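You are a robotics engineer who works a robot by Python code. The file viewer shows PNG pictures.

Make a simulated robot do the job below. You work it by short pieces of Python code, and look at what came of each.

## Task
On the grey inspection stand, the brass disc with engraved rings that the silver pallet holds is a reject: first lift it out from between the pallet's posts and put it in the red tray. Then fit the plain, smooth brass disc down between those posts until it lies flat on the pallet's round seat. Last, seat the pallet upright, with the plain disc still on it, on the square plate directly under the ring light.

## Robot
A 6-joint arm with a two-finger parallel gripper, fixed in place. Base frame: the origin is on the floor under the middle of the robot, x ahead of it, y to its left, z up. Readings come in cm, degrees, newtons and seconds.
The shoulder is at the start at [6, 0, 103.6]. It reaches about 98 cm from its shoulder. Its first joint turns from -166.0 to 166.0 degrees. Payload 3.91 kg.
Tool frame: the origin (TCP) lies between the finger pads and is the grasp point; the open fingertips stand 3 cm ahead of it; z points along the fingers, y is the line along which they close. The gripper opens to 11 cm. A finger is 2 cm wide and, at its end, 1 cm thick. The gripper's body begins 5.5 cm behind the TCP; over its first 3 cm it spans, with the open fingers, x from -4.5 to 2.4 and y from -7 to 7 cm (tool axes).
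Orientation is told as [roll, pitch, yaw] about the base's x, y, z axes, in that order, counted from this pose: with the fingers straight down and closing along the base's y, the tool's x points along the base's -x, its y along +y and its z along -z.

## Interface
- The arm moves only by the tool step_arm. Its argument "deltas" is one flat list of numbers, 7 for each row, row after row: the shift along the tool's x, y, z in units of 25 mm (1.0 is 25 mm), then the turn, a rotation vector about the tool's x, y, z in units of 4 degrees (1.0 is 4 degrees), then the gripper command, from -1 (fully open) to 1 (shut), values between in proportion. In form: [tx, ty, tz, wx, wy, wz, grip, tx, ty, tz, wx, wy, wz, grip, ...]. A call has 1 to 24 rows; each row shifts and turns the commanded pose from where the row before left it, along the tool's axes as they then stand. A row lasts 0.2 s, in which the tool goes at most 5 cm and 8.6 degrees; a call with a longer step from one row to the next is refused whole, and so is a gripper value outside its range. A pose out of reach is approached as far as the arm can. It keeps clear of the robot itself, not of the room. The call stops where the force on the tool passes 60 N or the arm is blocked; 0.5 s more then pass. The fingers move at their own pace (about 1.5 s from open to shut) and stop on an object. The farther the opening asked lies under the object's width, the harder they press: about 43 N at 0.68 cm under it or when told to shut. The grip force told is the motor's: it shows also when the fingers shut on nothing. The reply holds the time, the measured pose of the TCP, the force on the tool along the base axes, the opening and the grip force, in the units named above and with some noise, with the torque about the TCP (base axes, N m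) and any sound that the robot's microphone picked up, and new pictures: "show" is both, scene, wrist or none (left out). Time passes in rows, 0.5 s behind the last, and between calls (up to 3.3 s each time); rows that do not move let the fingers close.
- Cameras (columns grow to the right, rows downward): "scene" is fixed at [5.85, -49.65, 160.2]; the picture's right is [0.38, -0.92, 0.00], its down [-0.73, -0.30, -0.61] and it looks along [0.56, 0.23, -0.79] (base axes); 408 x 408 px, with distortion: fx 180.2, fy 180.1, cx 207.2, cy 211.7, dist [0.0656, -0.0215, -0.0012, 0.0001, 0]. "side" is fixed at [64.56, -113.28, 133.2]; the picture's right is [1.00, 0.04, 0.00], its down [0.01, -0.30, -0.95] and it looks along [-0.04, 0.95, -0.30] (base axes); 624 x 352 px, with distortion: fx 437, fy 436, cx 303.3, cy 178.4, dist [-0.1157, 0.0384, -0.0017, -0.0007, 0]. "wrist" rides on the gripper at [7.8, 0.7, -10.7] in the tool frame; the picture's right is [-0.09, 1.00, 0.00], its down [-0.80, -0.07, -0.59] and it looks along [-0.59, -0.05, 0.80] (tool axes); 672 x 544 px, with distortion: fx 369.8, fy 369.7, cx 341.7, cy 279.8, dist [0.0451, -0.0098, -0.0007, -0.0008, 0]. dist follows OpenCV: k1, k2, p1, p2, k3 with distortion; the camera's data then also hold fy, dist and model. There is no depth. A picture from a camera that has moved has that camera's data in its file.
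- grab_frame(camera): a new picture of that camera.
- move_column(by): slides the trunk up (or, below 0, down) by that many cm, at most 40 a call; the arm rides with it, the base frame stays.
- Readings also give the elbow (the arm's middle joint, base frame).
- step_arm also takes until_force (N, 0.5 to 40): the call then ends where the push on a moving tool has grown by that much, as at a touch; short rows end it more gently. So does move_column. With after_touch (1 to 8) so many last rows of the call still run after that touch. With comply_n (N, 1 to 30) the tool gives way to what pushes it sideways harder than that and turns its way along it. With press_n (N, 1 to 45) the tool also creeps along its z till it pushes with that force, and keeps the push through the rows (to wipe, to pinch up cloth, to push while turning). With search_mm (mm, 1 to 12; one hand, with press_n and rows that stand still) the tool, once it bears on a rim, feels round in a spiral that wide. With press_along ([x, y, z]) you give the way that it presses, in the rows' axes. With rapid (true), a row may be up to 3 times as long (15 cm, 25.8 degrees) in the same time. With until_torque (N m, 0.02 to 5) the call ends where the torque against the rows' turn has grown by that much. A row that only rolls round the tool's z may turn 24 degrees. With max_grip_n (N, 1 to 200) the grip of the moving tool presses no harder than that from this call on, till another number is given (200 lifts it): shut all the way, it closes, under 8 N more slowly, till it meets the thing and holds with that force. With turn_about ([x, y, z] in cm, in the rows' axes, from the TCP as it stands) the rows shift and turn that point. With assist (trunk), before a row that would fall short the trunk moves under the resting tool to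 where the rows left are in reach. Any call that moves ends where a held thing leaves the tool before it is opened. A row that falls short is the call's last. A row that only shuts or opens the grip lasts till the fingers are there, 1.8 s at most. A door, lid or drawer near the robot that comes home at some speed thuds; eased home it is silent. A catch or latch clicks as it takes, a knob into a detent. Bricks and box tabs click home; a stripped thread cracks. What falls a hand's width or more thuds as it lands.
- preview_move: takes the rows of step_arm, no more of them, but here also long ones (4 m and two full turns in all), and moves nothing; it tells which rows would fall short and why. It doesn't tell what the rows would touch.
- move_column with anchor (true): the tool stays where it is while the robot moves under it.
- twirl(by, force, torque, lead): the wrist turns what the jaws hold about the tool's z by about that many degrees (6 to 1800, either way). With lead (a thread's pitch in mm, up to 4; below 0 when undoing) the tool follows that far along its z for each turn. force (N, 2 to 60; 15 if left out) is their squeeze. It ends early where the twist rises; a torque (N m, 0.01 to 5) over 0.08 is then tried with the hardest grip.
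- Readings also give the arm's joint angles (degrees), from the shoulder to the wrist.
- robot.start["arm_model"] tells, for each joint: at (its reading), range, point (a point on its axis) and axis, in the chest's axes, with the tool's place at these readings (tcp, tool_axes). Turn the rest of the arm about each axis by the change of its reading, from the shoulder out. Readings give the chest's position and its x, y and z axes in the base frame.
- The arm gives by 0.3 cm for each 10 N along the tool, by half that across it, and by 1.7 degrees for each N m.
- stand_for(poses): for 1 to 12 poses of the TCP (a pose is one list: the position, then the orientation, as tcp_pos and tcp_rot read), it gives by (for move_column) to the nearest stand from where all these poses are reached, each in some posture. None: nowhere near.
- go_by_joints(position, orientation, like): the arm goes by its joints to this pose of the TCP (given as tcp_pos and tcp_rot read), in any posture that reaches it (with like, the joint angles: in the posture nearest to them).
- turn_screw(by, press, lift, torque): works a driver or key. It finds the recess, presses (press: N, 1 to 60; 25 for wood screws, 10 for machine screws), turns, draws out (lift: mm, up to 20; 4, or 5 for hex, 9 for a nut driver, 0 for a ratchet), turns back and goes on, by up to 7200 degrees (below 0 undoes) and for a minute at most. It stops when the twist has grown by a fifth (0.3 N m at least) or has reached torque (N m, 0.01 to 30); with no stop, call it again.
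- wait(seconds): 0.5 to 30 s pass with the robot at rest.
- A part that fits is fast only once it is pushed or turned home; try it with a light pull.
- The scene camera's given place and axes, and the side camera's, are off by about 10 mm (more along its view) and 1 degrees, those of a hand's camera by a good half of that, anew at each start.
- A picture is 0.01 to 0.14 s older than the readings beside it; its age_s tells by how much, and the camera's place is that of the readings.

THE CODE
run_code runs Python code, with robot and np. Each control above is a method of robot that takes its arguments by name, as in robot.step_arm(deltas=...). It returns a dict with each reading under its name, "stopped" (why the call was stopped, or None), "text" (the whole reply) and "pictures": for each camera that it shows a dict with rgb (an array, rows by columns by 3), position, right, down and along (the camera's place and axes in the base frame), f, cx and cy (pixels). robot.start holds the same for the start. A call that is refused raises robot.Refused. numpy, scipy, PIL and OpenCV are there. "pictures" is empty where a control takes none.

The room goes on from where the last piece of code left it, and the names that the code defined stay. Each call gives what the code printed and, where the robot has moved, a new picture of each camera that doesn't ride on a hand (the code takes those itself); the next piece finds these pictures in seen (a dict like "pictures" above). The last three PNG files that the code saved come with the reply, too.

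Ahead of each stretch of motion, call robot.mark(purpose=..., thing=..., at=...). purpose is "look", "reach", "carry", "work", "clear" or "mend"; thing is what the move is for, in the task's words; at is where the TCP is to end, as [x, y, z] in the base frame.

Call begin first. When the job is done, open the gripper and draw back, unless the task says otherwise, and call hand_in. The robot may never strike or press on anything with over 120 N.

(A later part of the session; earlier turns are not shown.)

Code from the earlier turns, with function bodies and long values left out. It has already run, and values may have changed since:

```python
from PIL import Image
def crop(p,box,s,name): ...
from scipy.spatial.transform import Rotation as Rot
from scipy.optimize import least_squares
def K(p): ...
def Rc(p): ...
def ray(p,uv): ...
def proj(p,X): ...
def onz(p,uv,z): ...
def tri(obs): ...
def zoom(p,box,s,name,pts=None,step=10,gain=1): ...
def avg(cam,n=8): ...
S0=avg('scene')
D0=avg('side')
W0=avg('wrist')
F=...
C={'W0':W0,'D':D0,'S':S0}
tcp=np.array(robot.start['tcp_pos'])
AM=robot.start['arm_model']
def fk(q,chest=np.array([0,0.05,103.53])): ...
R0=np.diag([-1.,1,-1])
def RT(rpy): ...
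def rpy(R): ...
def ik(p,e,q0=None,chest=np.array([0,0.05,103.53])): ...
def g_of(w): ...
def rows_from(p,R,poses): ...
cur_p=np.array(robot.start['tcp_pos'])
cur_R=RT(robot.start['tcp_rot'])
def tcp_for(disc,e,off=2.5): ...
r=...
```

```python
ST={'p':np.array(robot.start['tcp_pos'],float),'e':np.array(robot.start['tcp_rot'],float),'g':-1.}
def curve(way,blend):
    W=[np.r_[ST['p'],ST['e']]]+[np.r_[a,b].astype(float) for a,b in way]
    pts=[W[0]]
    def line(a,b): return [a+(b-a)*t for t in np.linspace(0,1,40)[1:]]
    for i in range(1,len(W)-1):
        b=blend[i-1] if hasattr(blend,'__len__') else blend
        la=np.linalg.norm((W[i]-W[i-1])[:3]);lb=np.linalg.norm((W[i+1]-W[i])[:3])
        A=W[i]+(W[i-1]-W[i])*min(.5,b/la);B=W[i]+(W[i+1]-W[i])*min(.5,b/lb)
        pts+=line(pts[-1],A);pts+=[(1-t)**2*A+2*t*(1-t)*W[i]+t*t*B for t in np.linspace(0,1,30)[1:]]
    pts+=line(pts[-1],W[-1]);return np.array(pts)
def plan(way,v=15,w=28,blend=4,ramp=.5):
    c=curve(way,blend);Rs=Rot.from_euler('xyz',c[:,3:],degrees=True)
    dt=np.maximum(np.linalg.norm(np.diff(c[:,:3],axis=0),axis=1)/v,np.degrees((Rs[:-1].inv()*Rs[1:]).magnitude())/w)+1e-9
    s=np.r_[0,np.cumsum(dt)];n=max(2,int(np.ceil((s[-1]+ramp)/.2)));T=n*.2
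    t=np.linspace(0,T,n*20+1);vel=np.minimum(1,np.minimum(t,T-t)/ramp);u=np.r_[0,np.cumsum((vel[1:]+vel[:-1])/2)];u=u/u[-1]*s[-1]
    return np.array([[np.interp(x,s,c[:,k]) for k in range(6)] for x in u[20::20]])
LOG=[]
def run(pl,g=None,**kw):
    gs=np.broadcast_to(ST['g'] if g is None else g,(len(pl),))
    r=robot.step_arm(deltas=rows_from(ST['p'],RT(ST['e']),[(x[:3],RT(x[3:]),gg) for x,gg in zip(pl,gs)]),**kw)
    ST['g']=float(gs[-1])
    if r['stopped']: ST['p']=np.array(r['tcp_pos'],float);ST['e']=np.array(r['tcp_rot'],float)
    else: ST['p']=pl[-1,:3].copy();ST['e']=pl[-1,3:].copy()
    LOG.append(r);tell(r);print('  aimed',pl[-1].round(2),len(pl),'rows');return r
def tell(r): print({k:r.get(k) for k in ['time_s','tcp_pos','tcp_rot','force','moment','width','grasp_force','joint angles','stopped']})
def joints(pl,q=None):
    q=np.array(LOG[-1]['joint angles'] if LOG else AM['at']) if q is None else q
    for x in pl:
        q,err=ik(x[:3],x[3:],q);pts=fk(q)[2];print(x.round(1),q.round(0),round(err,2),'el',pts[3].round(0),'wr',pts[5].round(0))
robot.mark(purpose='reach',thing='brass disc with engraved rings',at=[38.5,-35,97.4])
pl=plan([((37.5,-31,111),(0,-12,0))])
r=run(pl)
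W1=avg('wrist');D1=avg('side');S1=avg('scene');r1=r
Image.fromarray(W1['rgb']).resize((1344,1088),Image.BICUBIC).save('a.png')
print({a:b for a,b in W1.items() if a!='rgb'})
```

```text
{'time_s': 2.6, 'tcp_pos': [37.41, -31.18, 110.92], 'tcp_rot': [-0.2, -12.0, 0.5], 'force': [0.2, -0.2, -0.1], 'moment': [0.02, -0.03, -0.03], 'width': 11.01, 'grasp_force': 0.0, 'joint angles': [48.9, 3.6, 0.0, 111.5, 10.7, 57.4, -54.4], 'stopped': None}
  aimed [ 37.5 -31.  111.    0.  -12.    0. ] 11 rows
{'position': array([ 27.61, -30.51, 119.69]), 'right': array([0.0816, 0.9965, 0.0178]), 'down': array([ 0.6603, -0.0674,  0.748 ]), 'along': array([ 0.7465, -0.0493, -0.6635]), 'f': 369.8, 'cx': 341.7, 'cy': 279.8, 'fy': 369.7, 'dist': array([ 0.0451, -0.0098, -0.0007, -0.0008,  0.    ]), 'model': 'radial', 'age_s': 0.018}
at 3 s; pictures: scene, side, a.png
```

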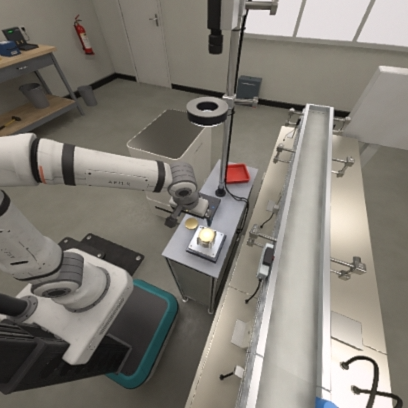

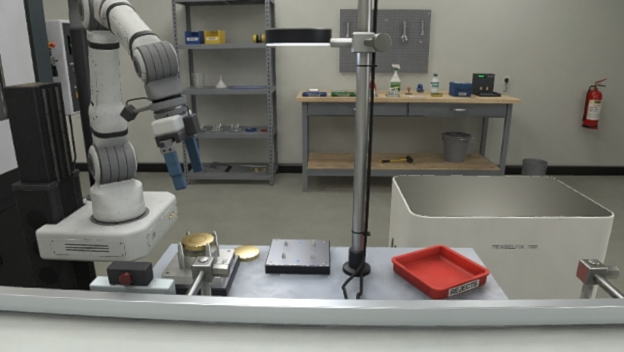

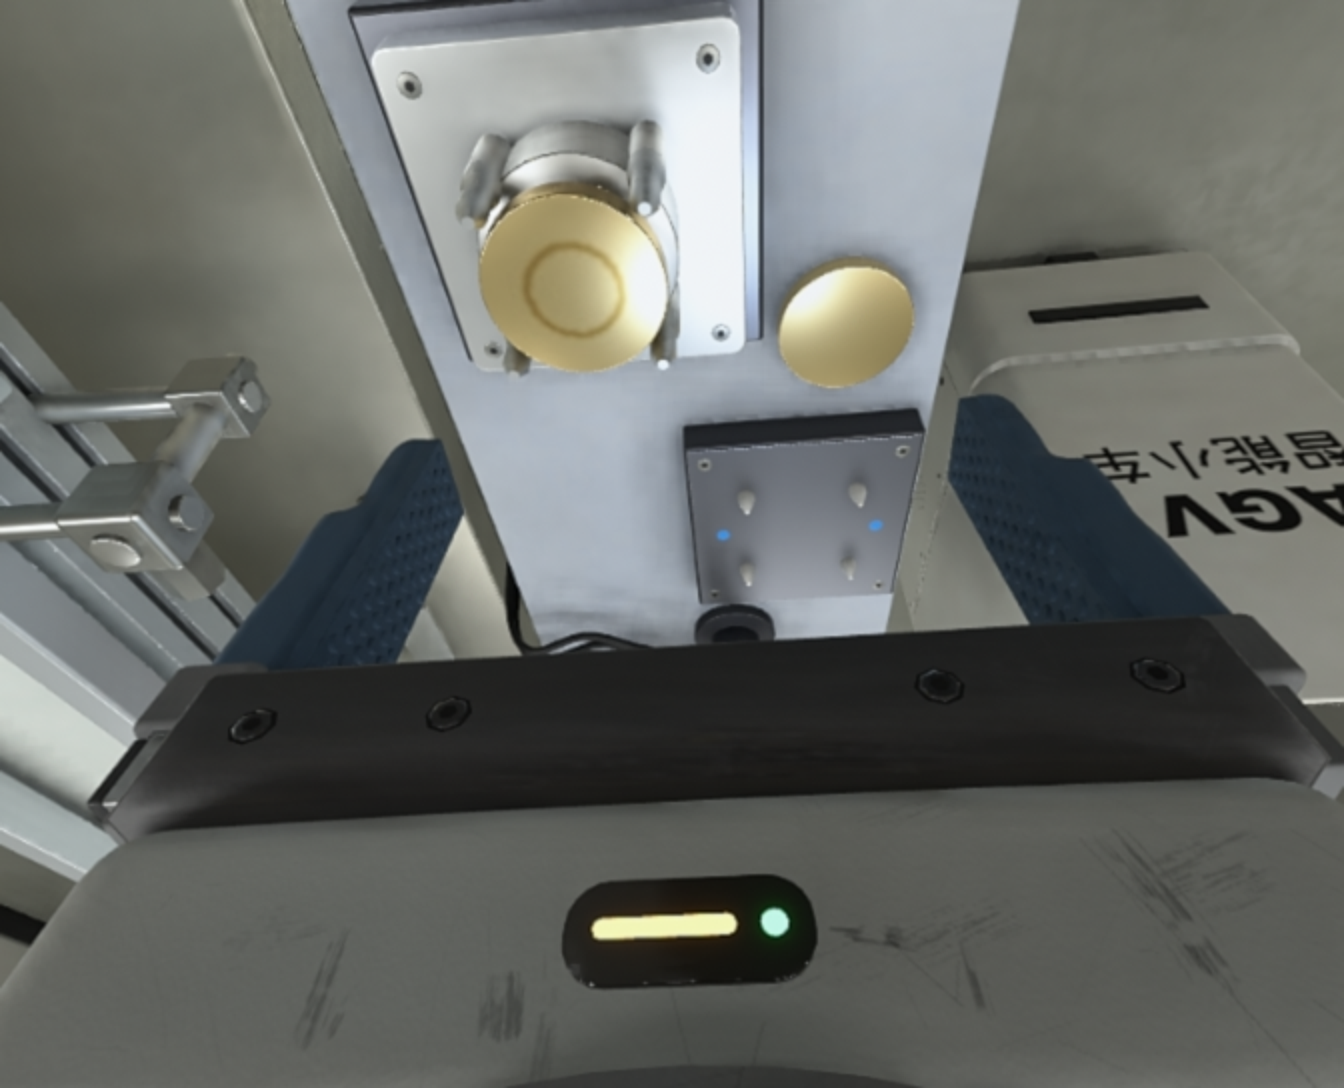

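```python
for i in range(5):
    f=robot.grab_frame(camera='wrist')['pictures']['wrist'];print(f['position'],f['right'],f['along'])
print(fk(r1['joint angles'])[0],rpy(fk(r1['joint angles'])[1]),r1['chest position'],r1['chest axes'])
zoom(W1,(165,0,395,200),6,'a.png',step=10)
zoom(W1,(330,120,480,330),6,'b.png',step=10)
zoom(D1,(110,90,230,200),9,'c.png',step=10)
```

```text
[ 27.61 -30.51 119.69] [0.0816 0.9965 0.0178] [ 0.7465 -0.0493 -0.6635]
[ 27.61 -30.51 119.69] [0.0816 0.9965 0.0178] [ 0.7465 -0.0493 -0.6635]
[ 27.61 -30.51 119.69] [0.0816 0.9965 0.0178] [ 0.7465 -0.0493 -0.6635]
[ 27.61 -30.51 119.69] [0.0816 0.9965 0.0178] [ 0.7465 -0.0493 -0.6635]
[ 27.61 -30.51 119.69] [0.0816 0.9965 0.0178] [ 0.7465 -0.0493 -0.6635]
[ 37.45546098 -31.15042262 110.90893031] [ -0.07870077 -11.99690688   0.32085103] [-0.0, 0.03, 103.53] [[1.0, 0.0004, -0.0002], [-0.0004, 1.0, 0.0002], [0.0002, -0.0002, 1.0]]
at 3 s; pictures: a.png, b.png, c.png
```

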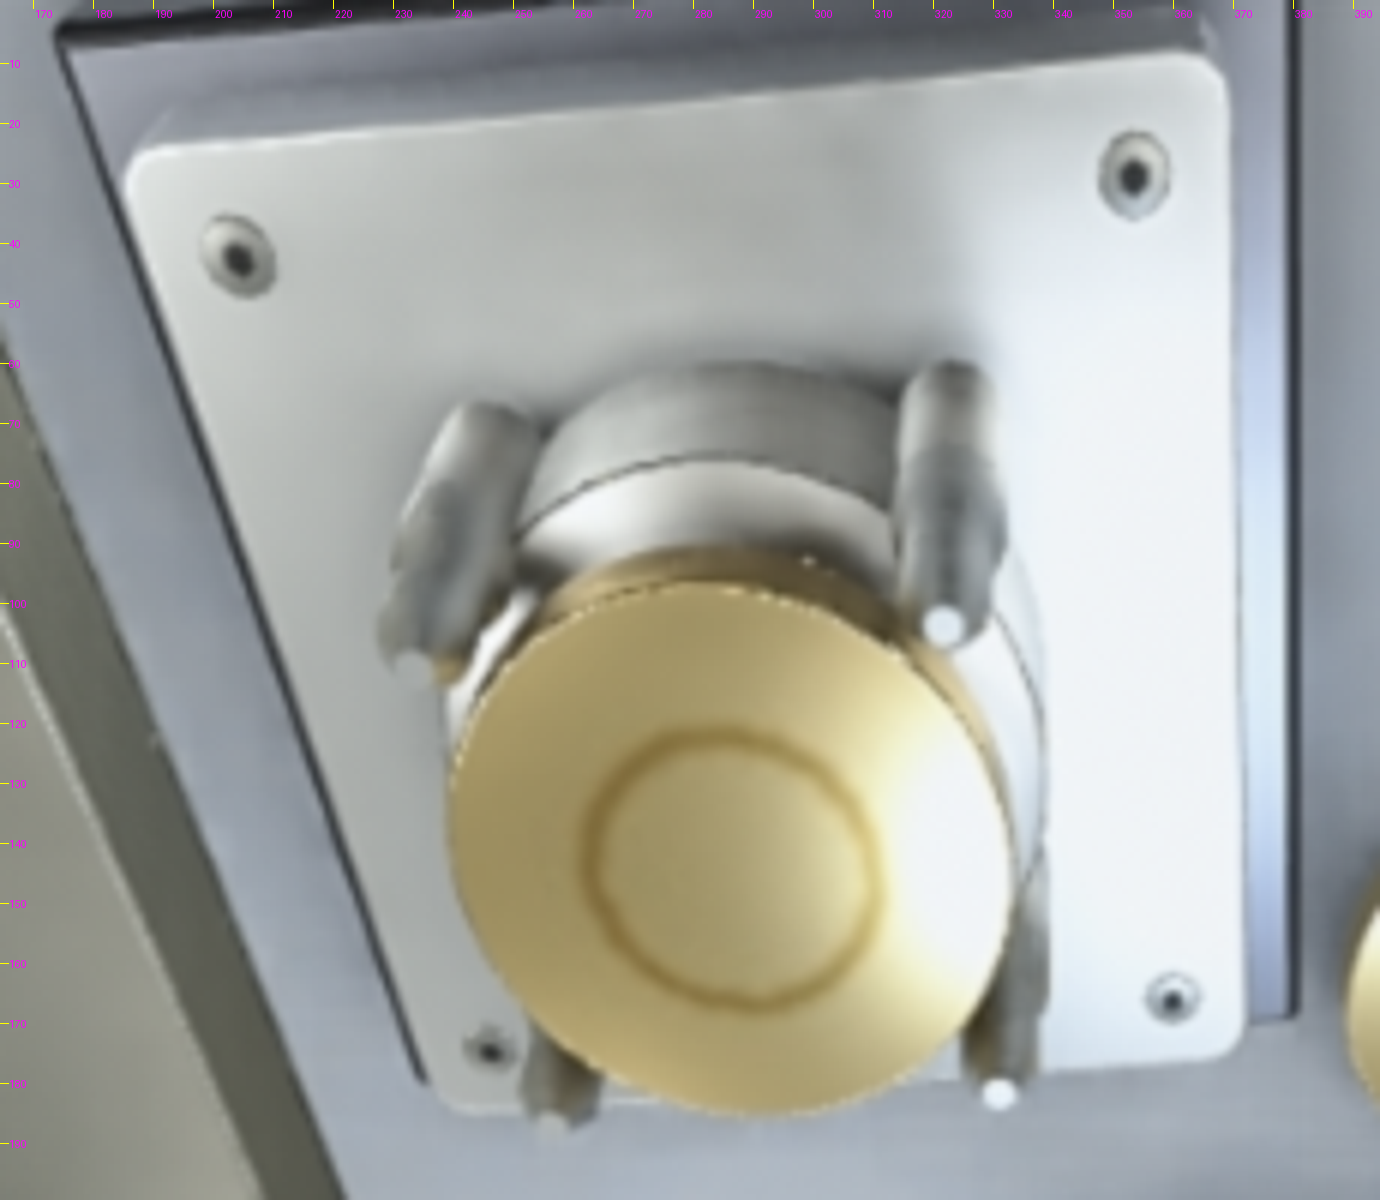

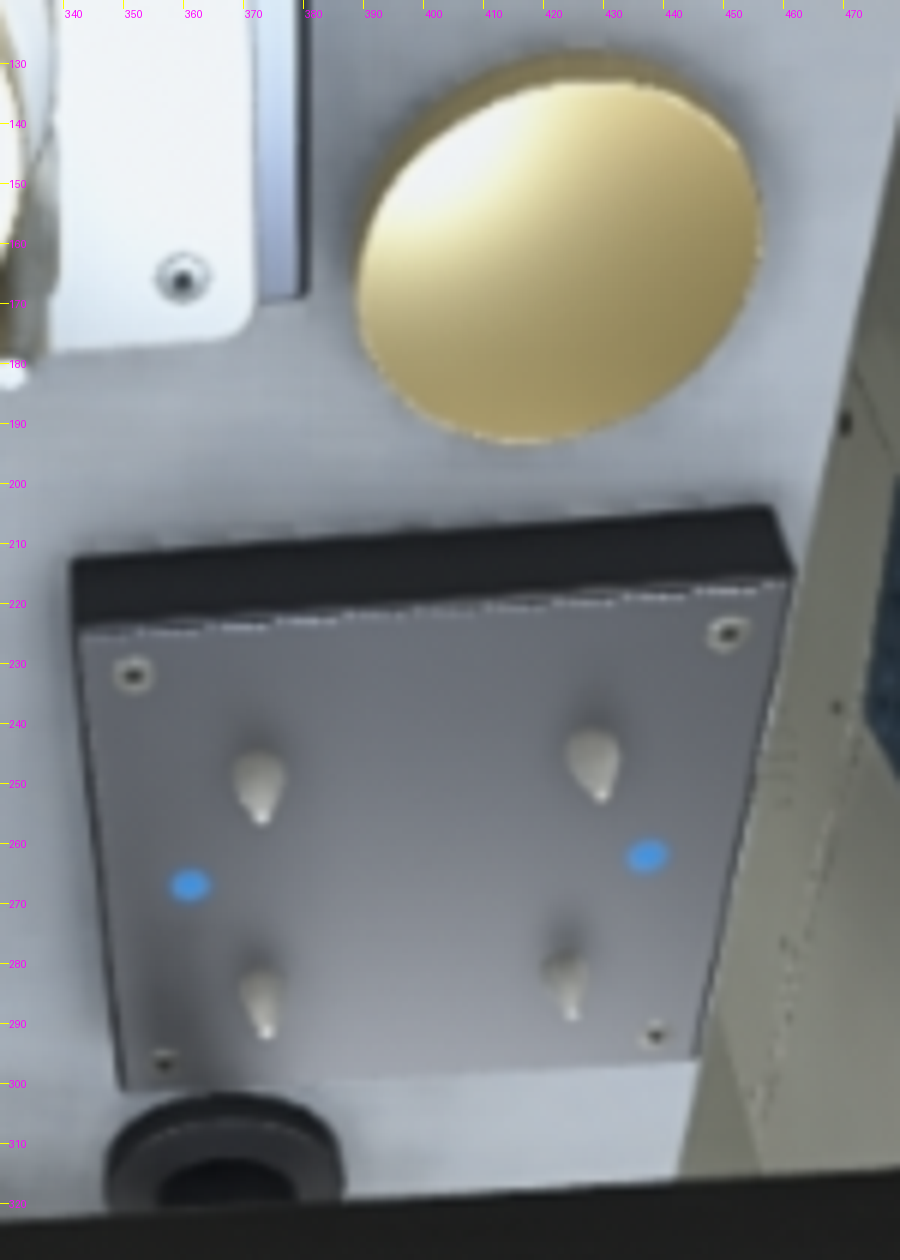

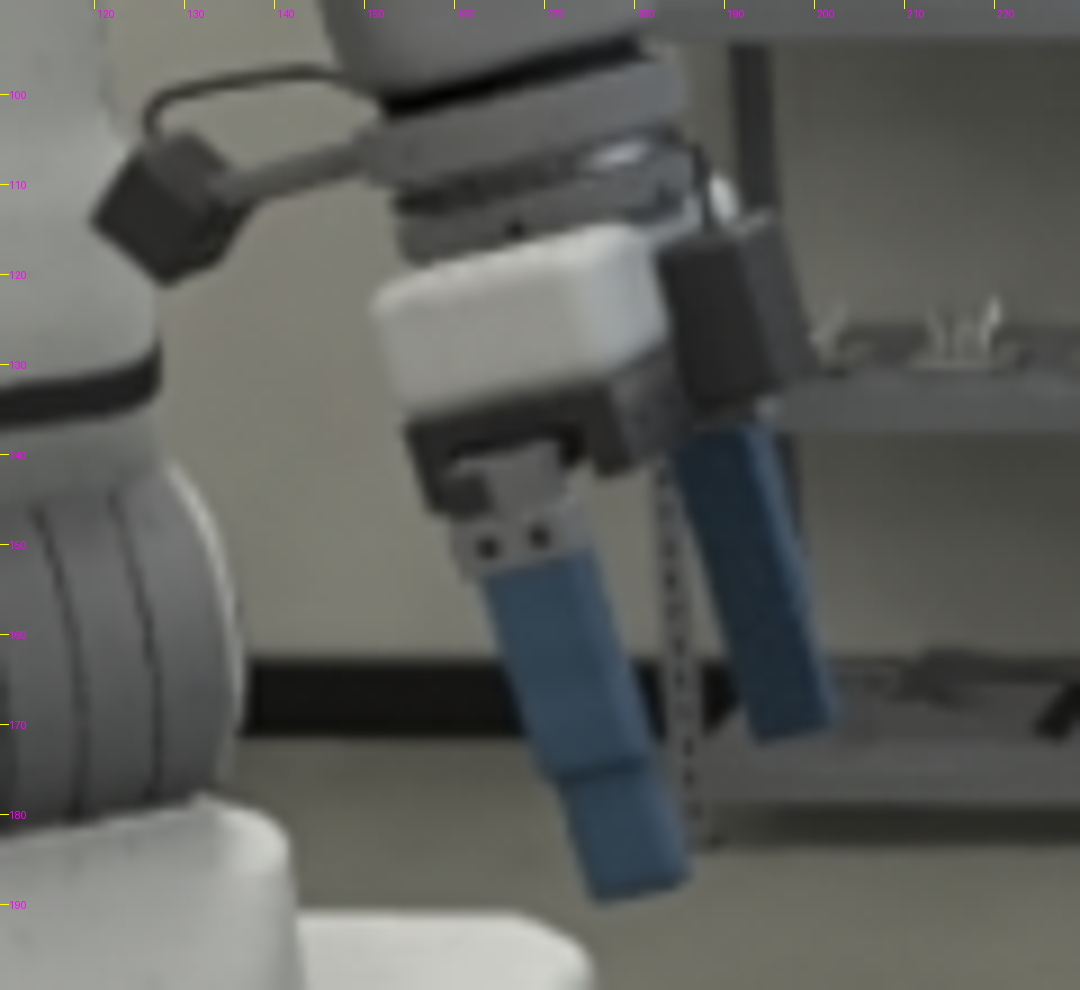

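```python
from scipy.ndimage import map_coordinates, gaussian_filter
def spot(p,uv,kind='dark',r=2.5):
    a=p['rgb'].astype(float)
    g={'dark':-a.mean(2),'bright':a.mean(2),'blue':a[...,2]-a[...,0]}[kind]
    u,v=uv
    for it in range(6):
        xs,ys=np.meshgrid(np.arange(-r,r+.01,.25),np.arange(-r,r+.01,.25));m=xs**2+ys**2<=r*r
        val=map_coordinates(g,[ys[m]+v,xs[m]+u],order=1);w=np.clip(val-(val.max()+np.percentile(val,15))/2,0,None)
        u+=(w*xs[m]).sum()/w.sum();v+=(w*ys[m]).sum()/w.sum()
    return (round(u,2),round(v,2))
# nominal hand-eye from start (tool taken as arm_model)
T0R=np.array(robot.start['chest axes']).T@np.array(AM['tool_axes']).T
HE_R=T0R.T@Rc(W0).T
print(HE_R.T, T0R.T@(W0['position']-np.array([47.27,-13.5,126.47])))
p1,R1,_=fk(r1['joint angles']);print((R1.T@Rc(W1).T).T,R1.T@(W1['position']-p1))
def orth(M):
    U,s,V=np.linalg.svd(M);return U@V
HE_R=orth(HE_R);HE_t=(T0R.T@(W0['position']-np.array([47.27,-13.5,126.47]))+R1.T@(W1['position']-p1))/2
def toolpose(W):
    R=orth(Rc(W).T)@HE_R.T;return W['position']-R@HE_t,R
VIEWS={'W0':W0,'W1':W1,'D':D0,'S':S0}
OBS=[]
def add(v,d,kind=None,sig=.4,r=2.5):
    for k,uv in d.items():
        u=spot(VIEWS[v],uv,kind,r) if kind else uv
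        if kind and np.hypot(u[0]-uv[0],u[1]-uv[1])>1: print('moved',v,k,uv,u)
        OBS.append((v,k,np.array(u,float),sig))
add('W1',{'h--':(204.3,42.8),'h-+':(353.5,28.8),'h+-':(246.2,174.8),'h++':(360,166.2)},'dark',.3,3.5)
add('W1',{'s--':(351.8,232.2),'s-+':(451,225.2),'s+-':(357,296.7),'s++':(438.8,292)},'dark',.3,2)
add('W1',{'b-':(361.2,267),'b+':(437.3,262.2)},'blue',.25,5)
add('W1',{'p-+':(321.8,103.8),'p++':(331,181.8)},None,.4);add('W1',{'p--':(233.2,111),'p+-':(256.5,186.5)},None,.7)
add('W1',{'n--':(373.2,256),'n-+':(429.8,252.3),'n+-':(374,291.8),'n++':(424.8,288.7)},None,.6)
add('W0',{'h++':(192.5,81.75),'h+-':(103.5,88.75)},'dark',.3,3)
add('W0',{'s--':(211.5,159),'s-+':(292.75,152.5),'s+-':(234.5,235),'s++':(305.5,229.75)},'dark',.3,1.75)
add('W0',{'b-':(229.5,199.25),'b+':(293.75,194.25)},'blue',.25,5)
add('W0',{'p++':(142.25,65.75),'p+-':(85.25,70.75)},None,.5)
add('D',{'h++':(228.3,250.4),'h--':(166.7,272.2)},'dark',.3,2)
add('D',{'b-':(297.5,260.5),'b+':(299.9,241.9)},'blue',.3,3)
add('D',{'p--':(179.5,241.8),'p-+':(187.5,230),'p++':(213.8,230.5),'p+-':(207.5,242.3)},None,.6)
add('S',{'h++':(200.3,226.8)},None,.5);add('S',{'h+-':(220.9,234.1),'h--':(212.8,254),'h-+':(190.7,245.3)},'dark',.3,1.5)
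add('S',{'b-':(212.5,206.8),'b+':(196.5,201.3)},'blue',.3,2.5)
# finger tip corners: f<toolx sign><y sign><inner/outer>@view@width
add('W0',{'f+-i@W0@11':(220,219.5),'f--i@W0@11':(231,255.5),'f++i@W0@11':(479.5,199),'f-+i@W0@11':(474,238)},None,1.2)
add('D',{'f+-o@W1@11':(175,190),'f--o@W1@11':(185.5,187.8),'f++i@W1@11':(193,172.4),'f-+i@W1@11':(202.4,170.4),'f+-o@W0@11':(237.5,95),'f--o@W0@11':(246.5,95),'f-+i@W0@11':(255.5,89.3)},None,.7)
add('S',{'f0-m@W0@11':(170.8,160.7),'f0+m@W0@11':(139.8,152.2)},None,.8)
PR=dict(px=(40.2,5),py=(-35,5),pa=(0,5),hx=(5,1),hy=(5,1),hz=(91,3),qx=(2.8,1),qy=(2.8,1),qz=(96.5,3),
 tx=(59.8,5),ty=(-25.8,5),ta=(0,5),sx=(5.6,1),sy=(5.3,1),tz=(89,3),sdz=(.05,.05),by=(4.5,1),nx=(3,1),ny=(3,1),nz=(1.2,1),fz=(3,.15),fw=(.95,.1),fo=(0,.05))
for c,sp,sa in (('w',.5,.6),('d',1,1),('s',1,1)):
    for i in range(6): PR[c+str(i)]=(0,sp if i<3 else sa)
SG={'+':1,'-':-1,'0':0}
def rz(a): return Rot.from_euler('z',a,degrees=True).as_matrix()
def point(k,P):
    t=k[0]
    if t=='h': return np.array([P['px'],P['py'],P['hz']])+rz(P['pa'])@[SG[k[1]]*P['hx'],SG[k[2]]*P['hy'],0]
    if t=='p': return np.array([P['px'],P['py'],P['qz']])+rz(P['pa'])@[SG[k[1]]*P['qx'],SG[k[2]]*P['qy'],0]
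    T=np.array([P['tx'],P['ty'],P['tz']])
    if t=='s': return T+rz(P['ta'])@[SG[k[1]]*P['sx'],SG[k[2]]*P['sy'],P['sdz']]
    if t=='n': return T+rz(P['ta'])@[SG[k[1]]*P['nx'],SG[k[2]]*P['ny'],P['nz']]
    if t=='b': return T+rz(P['ta'])@[0,SG[k[1]]*P['by'],0]
    if t=='f':
        a,v,w=k.split('@');p,R=TP[v]
        return p+R@[SG[a[1]]*P['fw'],SG[a[2]]*(float(w)/2+P['fo']+{'i':0,'m':.5,'o':.9}[a[3]]),P['fz']]
    if t=='X': return np.array([P[k+'x'],P[k+'y'],P[k+'z']])
def corr(p,c,P=None):
    P=P or PP;q=dict(p);R=orth(Rc(p).T);x=[P[c+str(i)] for i in range(6)]
    q['position']=p['position']+R@x[:3];R2=R@Rot.from_rotvec(np.radians(x[3:])).as_matrix()
    q['right'],q['down'],q['along']=R2.T;return q
def BA(verbose=True):
    global PP,TP
    TP={v:toolpose(VIEWS[v]) for v in VIEWS if v[0]=='W'}
    ks=list(PR);x0=np.array([PR[k][0] for k in ks],float);sg=np.array([PR[k][1] for k in ks])
    def f(x):
        P=dict(zip(ks,x));cs={v:corr(VIEWS[v],v[0].lower(),P) for v in VIEWS}
        return np.r_[np.concatenate([(proj(cs[v],point(k,P))[0]-uv)/s for v,k,uv,s in OBS]),(x-x0)/sg]
    s=least_squares(f,x0,loss='soft_l1',f_scale=2);PP=dict(zip(ks,s.x));sd=np.sqrt(np.diag(np.linalg.inv(s.jac.T@s.jac)))
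    print(' '.join(f'{k}={PP[k]:.2f}±{d:.2f}' for k,d in zip(ks,sd)));res=s.fun[:2*len(OBS)].reshape(-1,2);print('rms',np.sqrt((res**2).mean()))
    for o,rr in zip(OBS,res):
        if np.abs(rr).max()>2: print(o[0],o[1],(rr*o[3]).round(2))
BA()
```

```text
[[-8.80973304e-02  9.96138700e-01  4.00039852e-04]
 [-8.02050842e-01 -7.06614438e-02 -5.93100009e-01]
 [-5.90763465e-01 -5.25135779e-02  8.05200006e-01]] [  7.88956513   0.62552324 -10.60000008]
[[-8.89747993e-02  9.96027505e-01 -6.58443683e-04]
 [-8.00977442e-01 -7.19130592e-02 -5.94395966e-01]
 [-5.91999728e-01 -5.23749773e-02  8.04187925e-01]] [  7.8015426    0.68093743 -10.63591524]
px=39.84±0.08 py=-35.17±0.03 pa=0.19±0.18 hx=4.97±0.02 hy=4.96±0.01 hz=92.07±0.14 qx=2.73±0.02 qy=2.73±0.02 qz=97.45±0.14 tx=59.25±0.09 ty=-26.07±0.08 ta=0.21±0.18 sx=5.54±0.02 sy=5.27±0.02 tz=90.19±0.14 sdz=0.03±0.03 by=4.47±0.02 nx=3.08±0.05 ny=3.08±0.04 nz=1.38±0.05 fz=3.05±0.14 fw=0.95±0.03 fo=0.06±0.03 w0=-0.24±0.05 w1=0.56±0.10 w2=-0.79±0.14 w3=0.24±0.15 w4=-0.08±0.15 w5=-0.42±0.10 d0=-0.09±0.54 d1=0.17±0.45 d2=1.07±0.22 d3=0.57±0.26 d4=-0.28±0.33 d5=0.22±0.19 s0=0.23±0.50 s1=-0.32±0.55 s2=-1.01±0.34 s3=-0.21±0.38 s4=-0.20±0.36 s5=0.06±0.27
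rms 0.45477946752700055
at 3 s; pictures: none, as the robot has not moved
```

```python
def circ(c,r,z,a0=0,a1=360,n=72):
    a=np.radians(np.linspace(a0,a1,n));return np.c_[c[0]+r*np.cos(a),c[1]+r*np.sin(a),np.full(n,z)]
def fitc(cam,uvs,z):
    X=np.array([onz(cam,uv,z)[:2] for uv in uvs])
    s=least_squares(lambda x:np.linalg.norm(X-x[:2],axis=1)-x[2],np.r_[X.mean(0),3],loss='soft_l1',f_scale=.03);return s.x.round(3),s.fun.std().round(3)
def zz(box,s,l): return [(box[0]+x/s-.5,box[1]+y/s-.5) for x,y in l]
c1=corr(W1,'w');c0=corr(W0,'w');cD=corr(D0,'d');cS=corr(S0,'s')
rej=zz((165,0),6,[(705,583),(600,603),(500,683),(448,815),(480,955),(600,1073),(760,1117),(900,1078),(985,980),(1016,865),(965,720),(850,617)])
pla1=zz((330,120),6,[(600,81),(700,108),(762,230),(700,365),(520,444),(400,397),(357,295),(400,178),(490,108)])
pla0=zz((50,0),4,[(812,256),(719,360),(750,443),(845,496),(935,390),(900,297),(745,285)])
for z in (95.5,96,96.5,97): print(z,fitc(c1,rej,z))
for z in (88,88.5,89,89.5): print(z,fitc(c1,pla1,z),fitc(c0,pla0,z))
pc=np.array([PP['px'],PP['py']])
for n,uv in [('seat bottom',(740,361)),('seat line',(725,457)),('disc bottom',(715,547)),('disc top',(705,583))]:
    o,d=ray(c1,zz((165,0),6,[uv])[0])
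    print(n,[(z,round(np.linalg.norm((o+d*(z-o[2])/d[2])[:2]-pc),2)) for z in (92,93,93.5,94,95,95.5,96,96.5)])
```

```text
95.5 (array([ 40.591, -35.429,   3.352]), np.float64(0.043))
96 (array([ 40.328, -35.336,   3.286]), np.float64(0.042))
96.5 (array([ 40.065, -35.243,   3.219]), np.float64(0.041))
97 (array([ 39.802, -35.15 ,   3.152]), np.float64(0.04))
88 (array([ 47.681, -24.011,   3.253]), np.float64(0.024)) (array([ 47.142, -24.415,   3.243]), np.float64(0.026))
88.5 (array([ 47.37 , -24.115,   3.203]), np.float64(0.023)) (array([ 47.064, -24.302,   3.211]), np.float64(0.026))
89 (array([ 47.058, -24.218,   3.153]), np.float64(0.023)) (array([ 46.986, -24.189,   3.178]), np.float64(0.025))
89.5 (array([ 46.747, -24.321,   3.103]), np.float64(0.023)) (array([ 46.908, -24.076,   3.146]), np.float64(0.025))
seat bottom [(92, np.float64(3.58)), (93, np.float64(3.91)), (93.5, np.float64(4.07)), (94, np.float64(4.23)), (95, np.float64(4.56)), (95.5, np.float64(4.73)), (96, np.float64(4.89)), (96.5, np.float64(5.06))]
seat line [(92, np.float64(2.59)), (93, np.float64(2.93)), (93.5, np.float64(3.11)), (94, np.float64(3.29)), (95, np.float64(3.65)), (95.5, np.float64(3.83)), (96, np.float64(4.01)), (96.5, np.float64(4.19))]
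disc bottom [(92, np.float64(1.64)), (93, np.float64(1.99)), (93.5, np.float64(2.18)), (94, np.float64(2.37)), (95, np.float64(2.75)), (95.5, np.float64(2.94)), (96, np.float64(3.14)), (96.5, np.float64(3.34))]
disc top [(92, np.float64(1.32)), (93, np.float64(1.64)), (93.5, np.float64(1.82)), (94, np.float64(2.0)), (95, np.float64(2.38)), (95.5, np.float64(2.58)), (96, np.float64(2.78)), (96.5, np.float64(2.98))]
at 3 s; pictures: none, as the robot has not moved
```

```python
robot.mark(purpose='reach',thing='brass disc with engraved rings',at=[38.5,-35.2,98.6])
pl=plan([((36.5,-35.17,103.3),(0,-42,0))],v=10,w=22)
r2=run(pl,g=g_of(8.6))
W2=avg('wrist');D2=avg('side');S2=avg('scene')
tp=toolpose(W2);print(tp[0],rpy(tp[1]))
Image.fromarray(W2['rgb']).resize((1344,1088),Image.BICUBIC).save('a.png')
zoom(D2,(110,170,250,290),8,'b.png')
```

```text
{'time_s': 5.1, 'tcp_pos': [36.6, -35.32, 103.29], 'tcp_rot': [0.2, -42.1, 0.3], 'force': [0.8, 0.7, 0.4], 'moment': [0.01, -0.01, 0.02], 'width': 8.6, 'grasp_force': 0.1, 'joint angles': [64.6, 9.9, 0.0, 125.8, 62.6, 43.2, -112.4], 'stopped': None}
  aimed [ 36.5  -35.17 103.3    0.   -42.     0.  ] 10 rows
[ 36.47278352 -35.34967112 103.35904089] [  0.11619084 -42.31424758   0.23015311]
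at 5 s; pictures: scene, side, a.png, b.png
```

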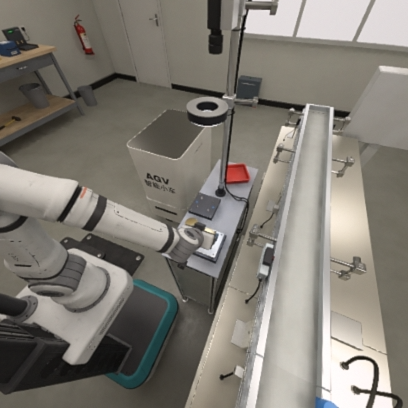

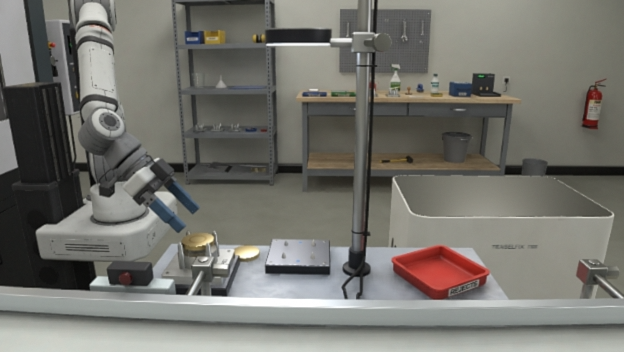

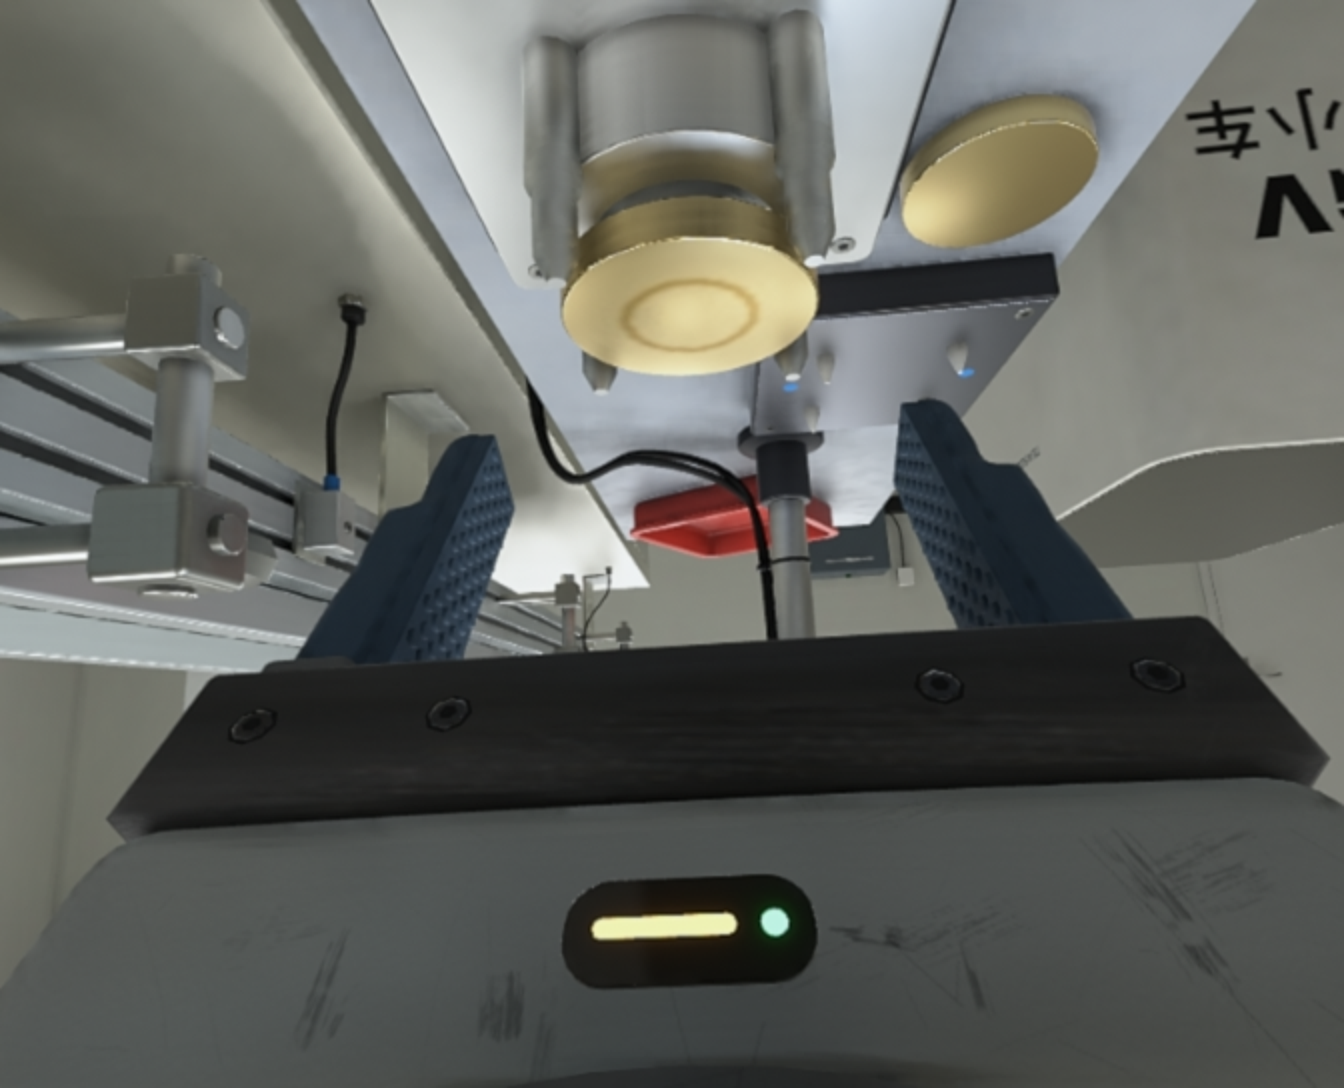

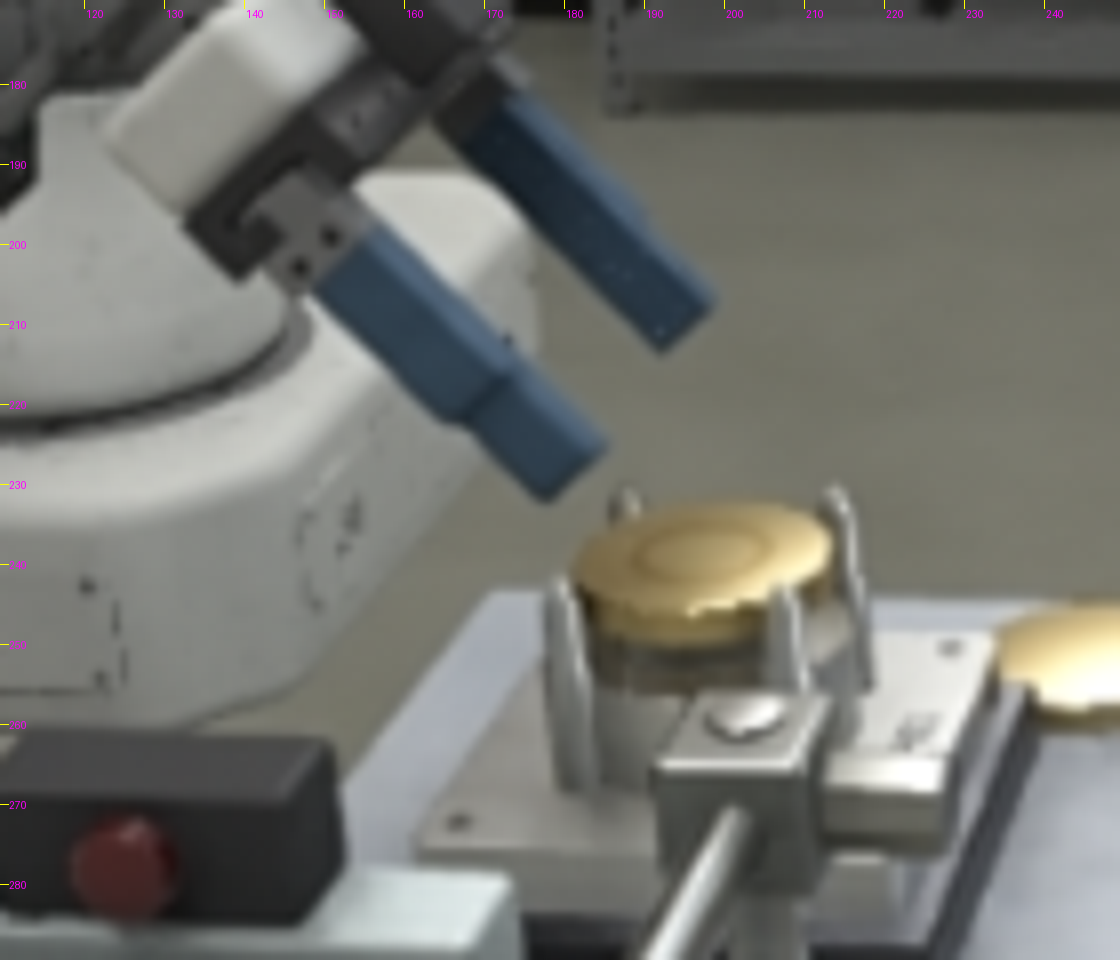

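```python
VIEWS['W2']=W2
ks=['h++','h+-','p--','p-+','p+-','p++','s-+','b-','b+','n--','n-+','n+-']
c2=corr(W2,'w');pr=proj(c2,[point(k,PP) for k in ks]);print(dict(zip(ks,pr.round(1).tolist())))
zoom(W2,(240,0,450,210),6,'a.png',pts=pr)
zoom(W2,(370,35,560,255),6,'b.png',pts=pr)
zoom(W2,(190,200,290,290),8,'c.png')
p,R,_=fk(r2['joint angles']);print(p,rpy(R),r2['chest position'],r2['chest axes'])
```

```text
{'h++': [424.1, 122.6], 'h+-': [272.9, 135.7], 'p--': [282.5, 140.8], 'p-+': [411.1, 129.8], 'p+-': [303.6, 195.1], 'p++': [399.3, 187.7], 's-+': [514.2, 156.3], 'b-': [396.8, 192.5], 'b+': [484.6, 185.3], 'n--': [415.4, 190.9], 'n-+': [481.6, 185.5], 'n+-': [408.1, 214.9]}
[ 36.52918973 -35.22189804 103.25777413] [ 4.69327193e-03 -4.21296413e+01  3.74052866e-01] [-0.01, 0.04, 103.53] [[1.0, 0.0004, -0.0001], [-0.0004, 1.0, 0.0001], [0.0001, -0.0001, 1.0]]
at 5 s; pictures: a.png, b.png, c.png
```

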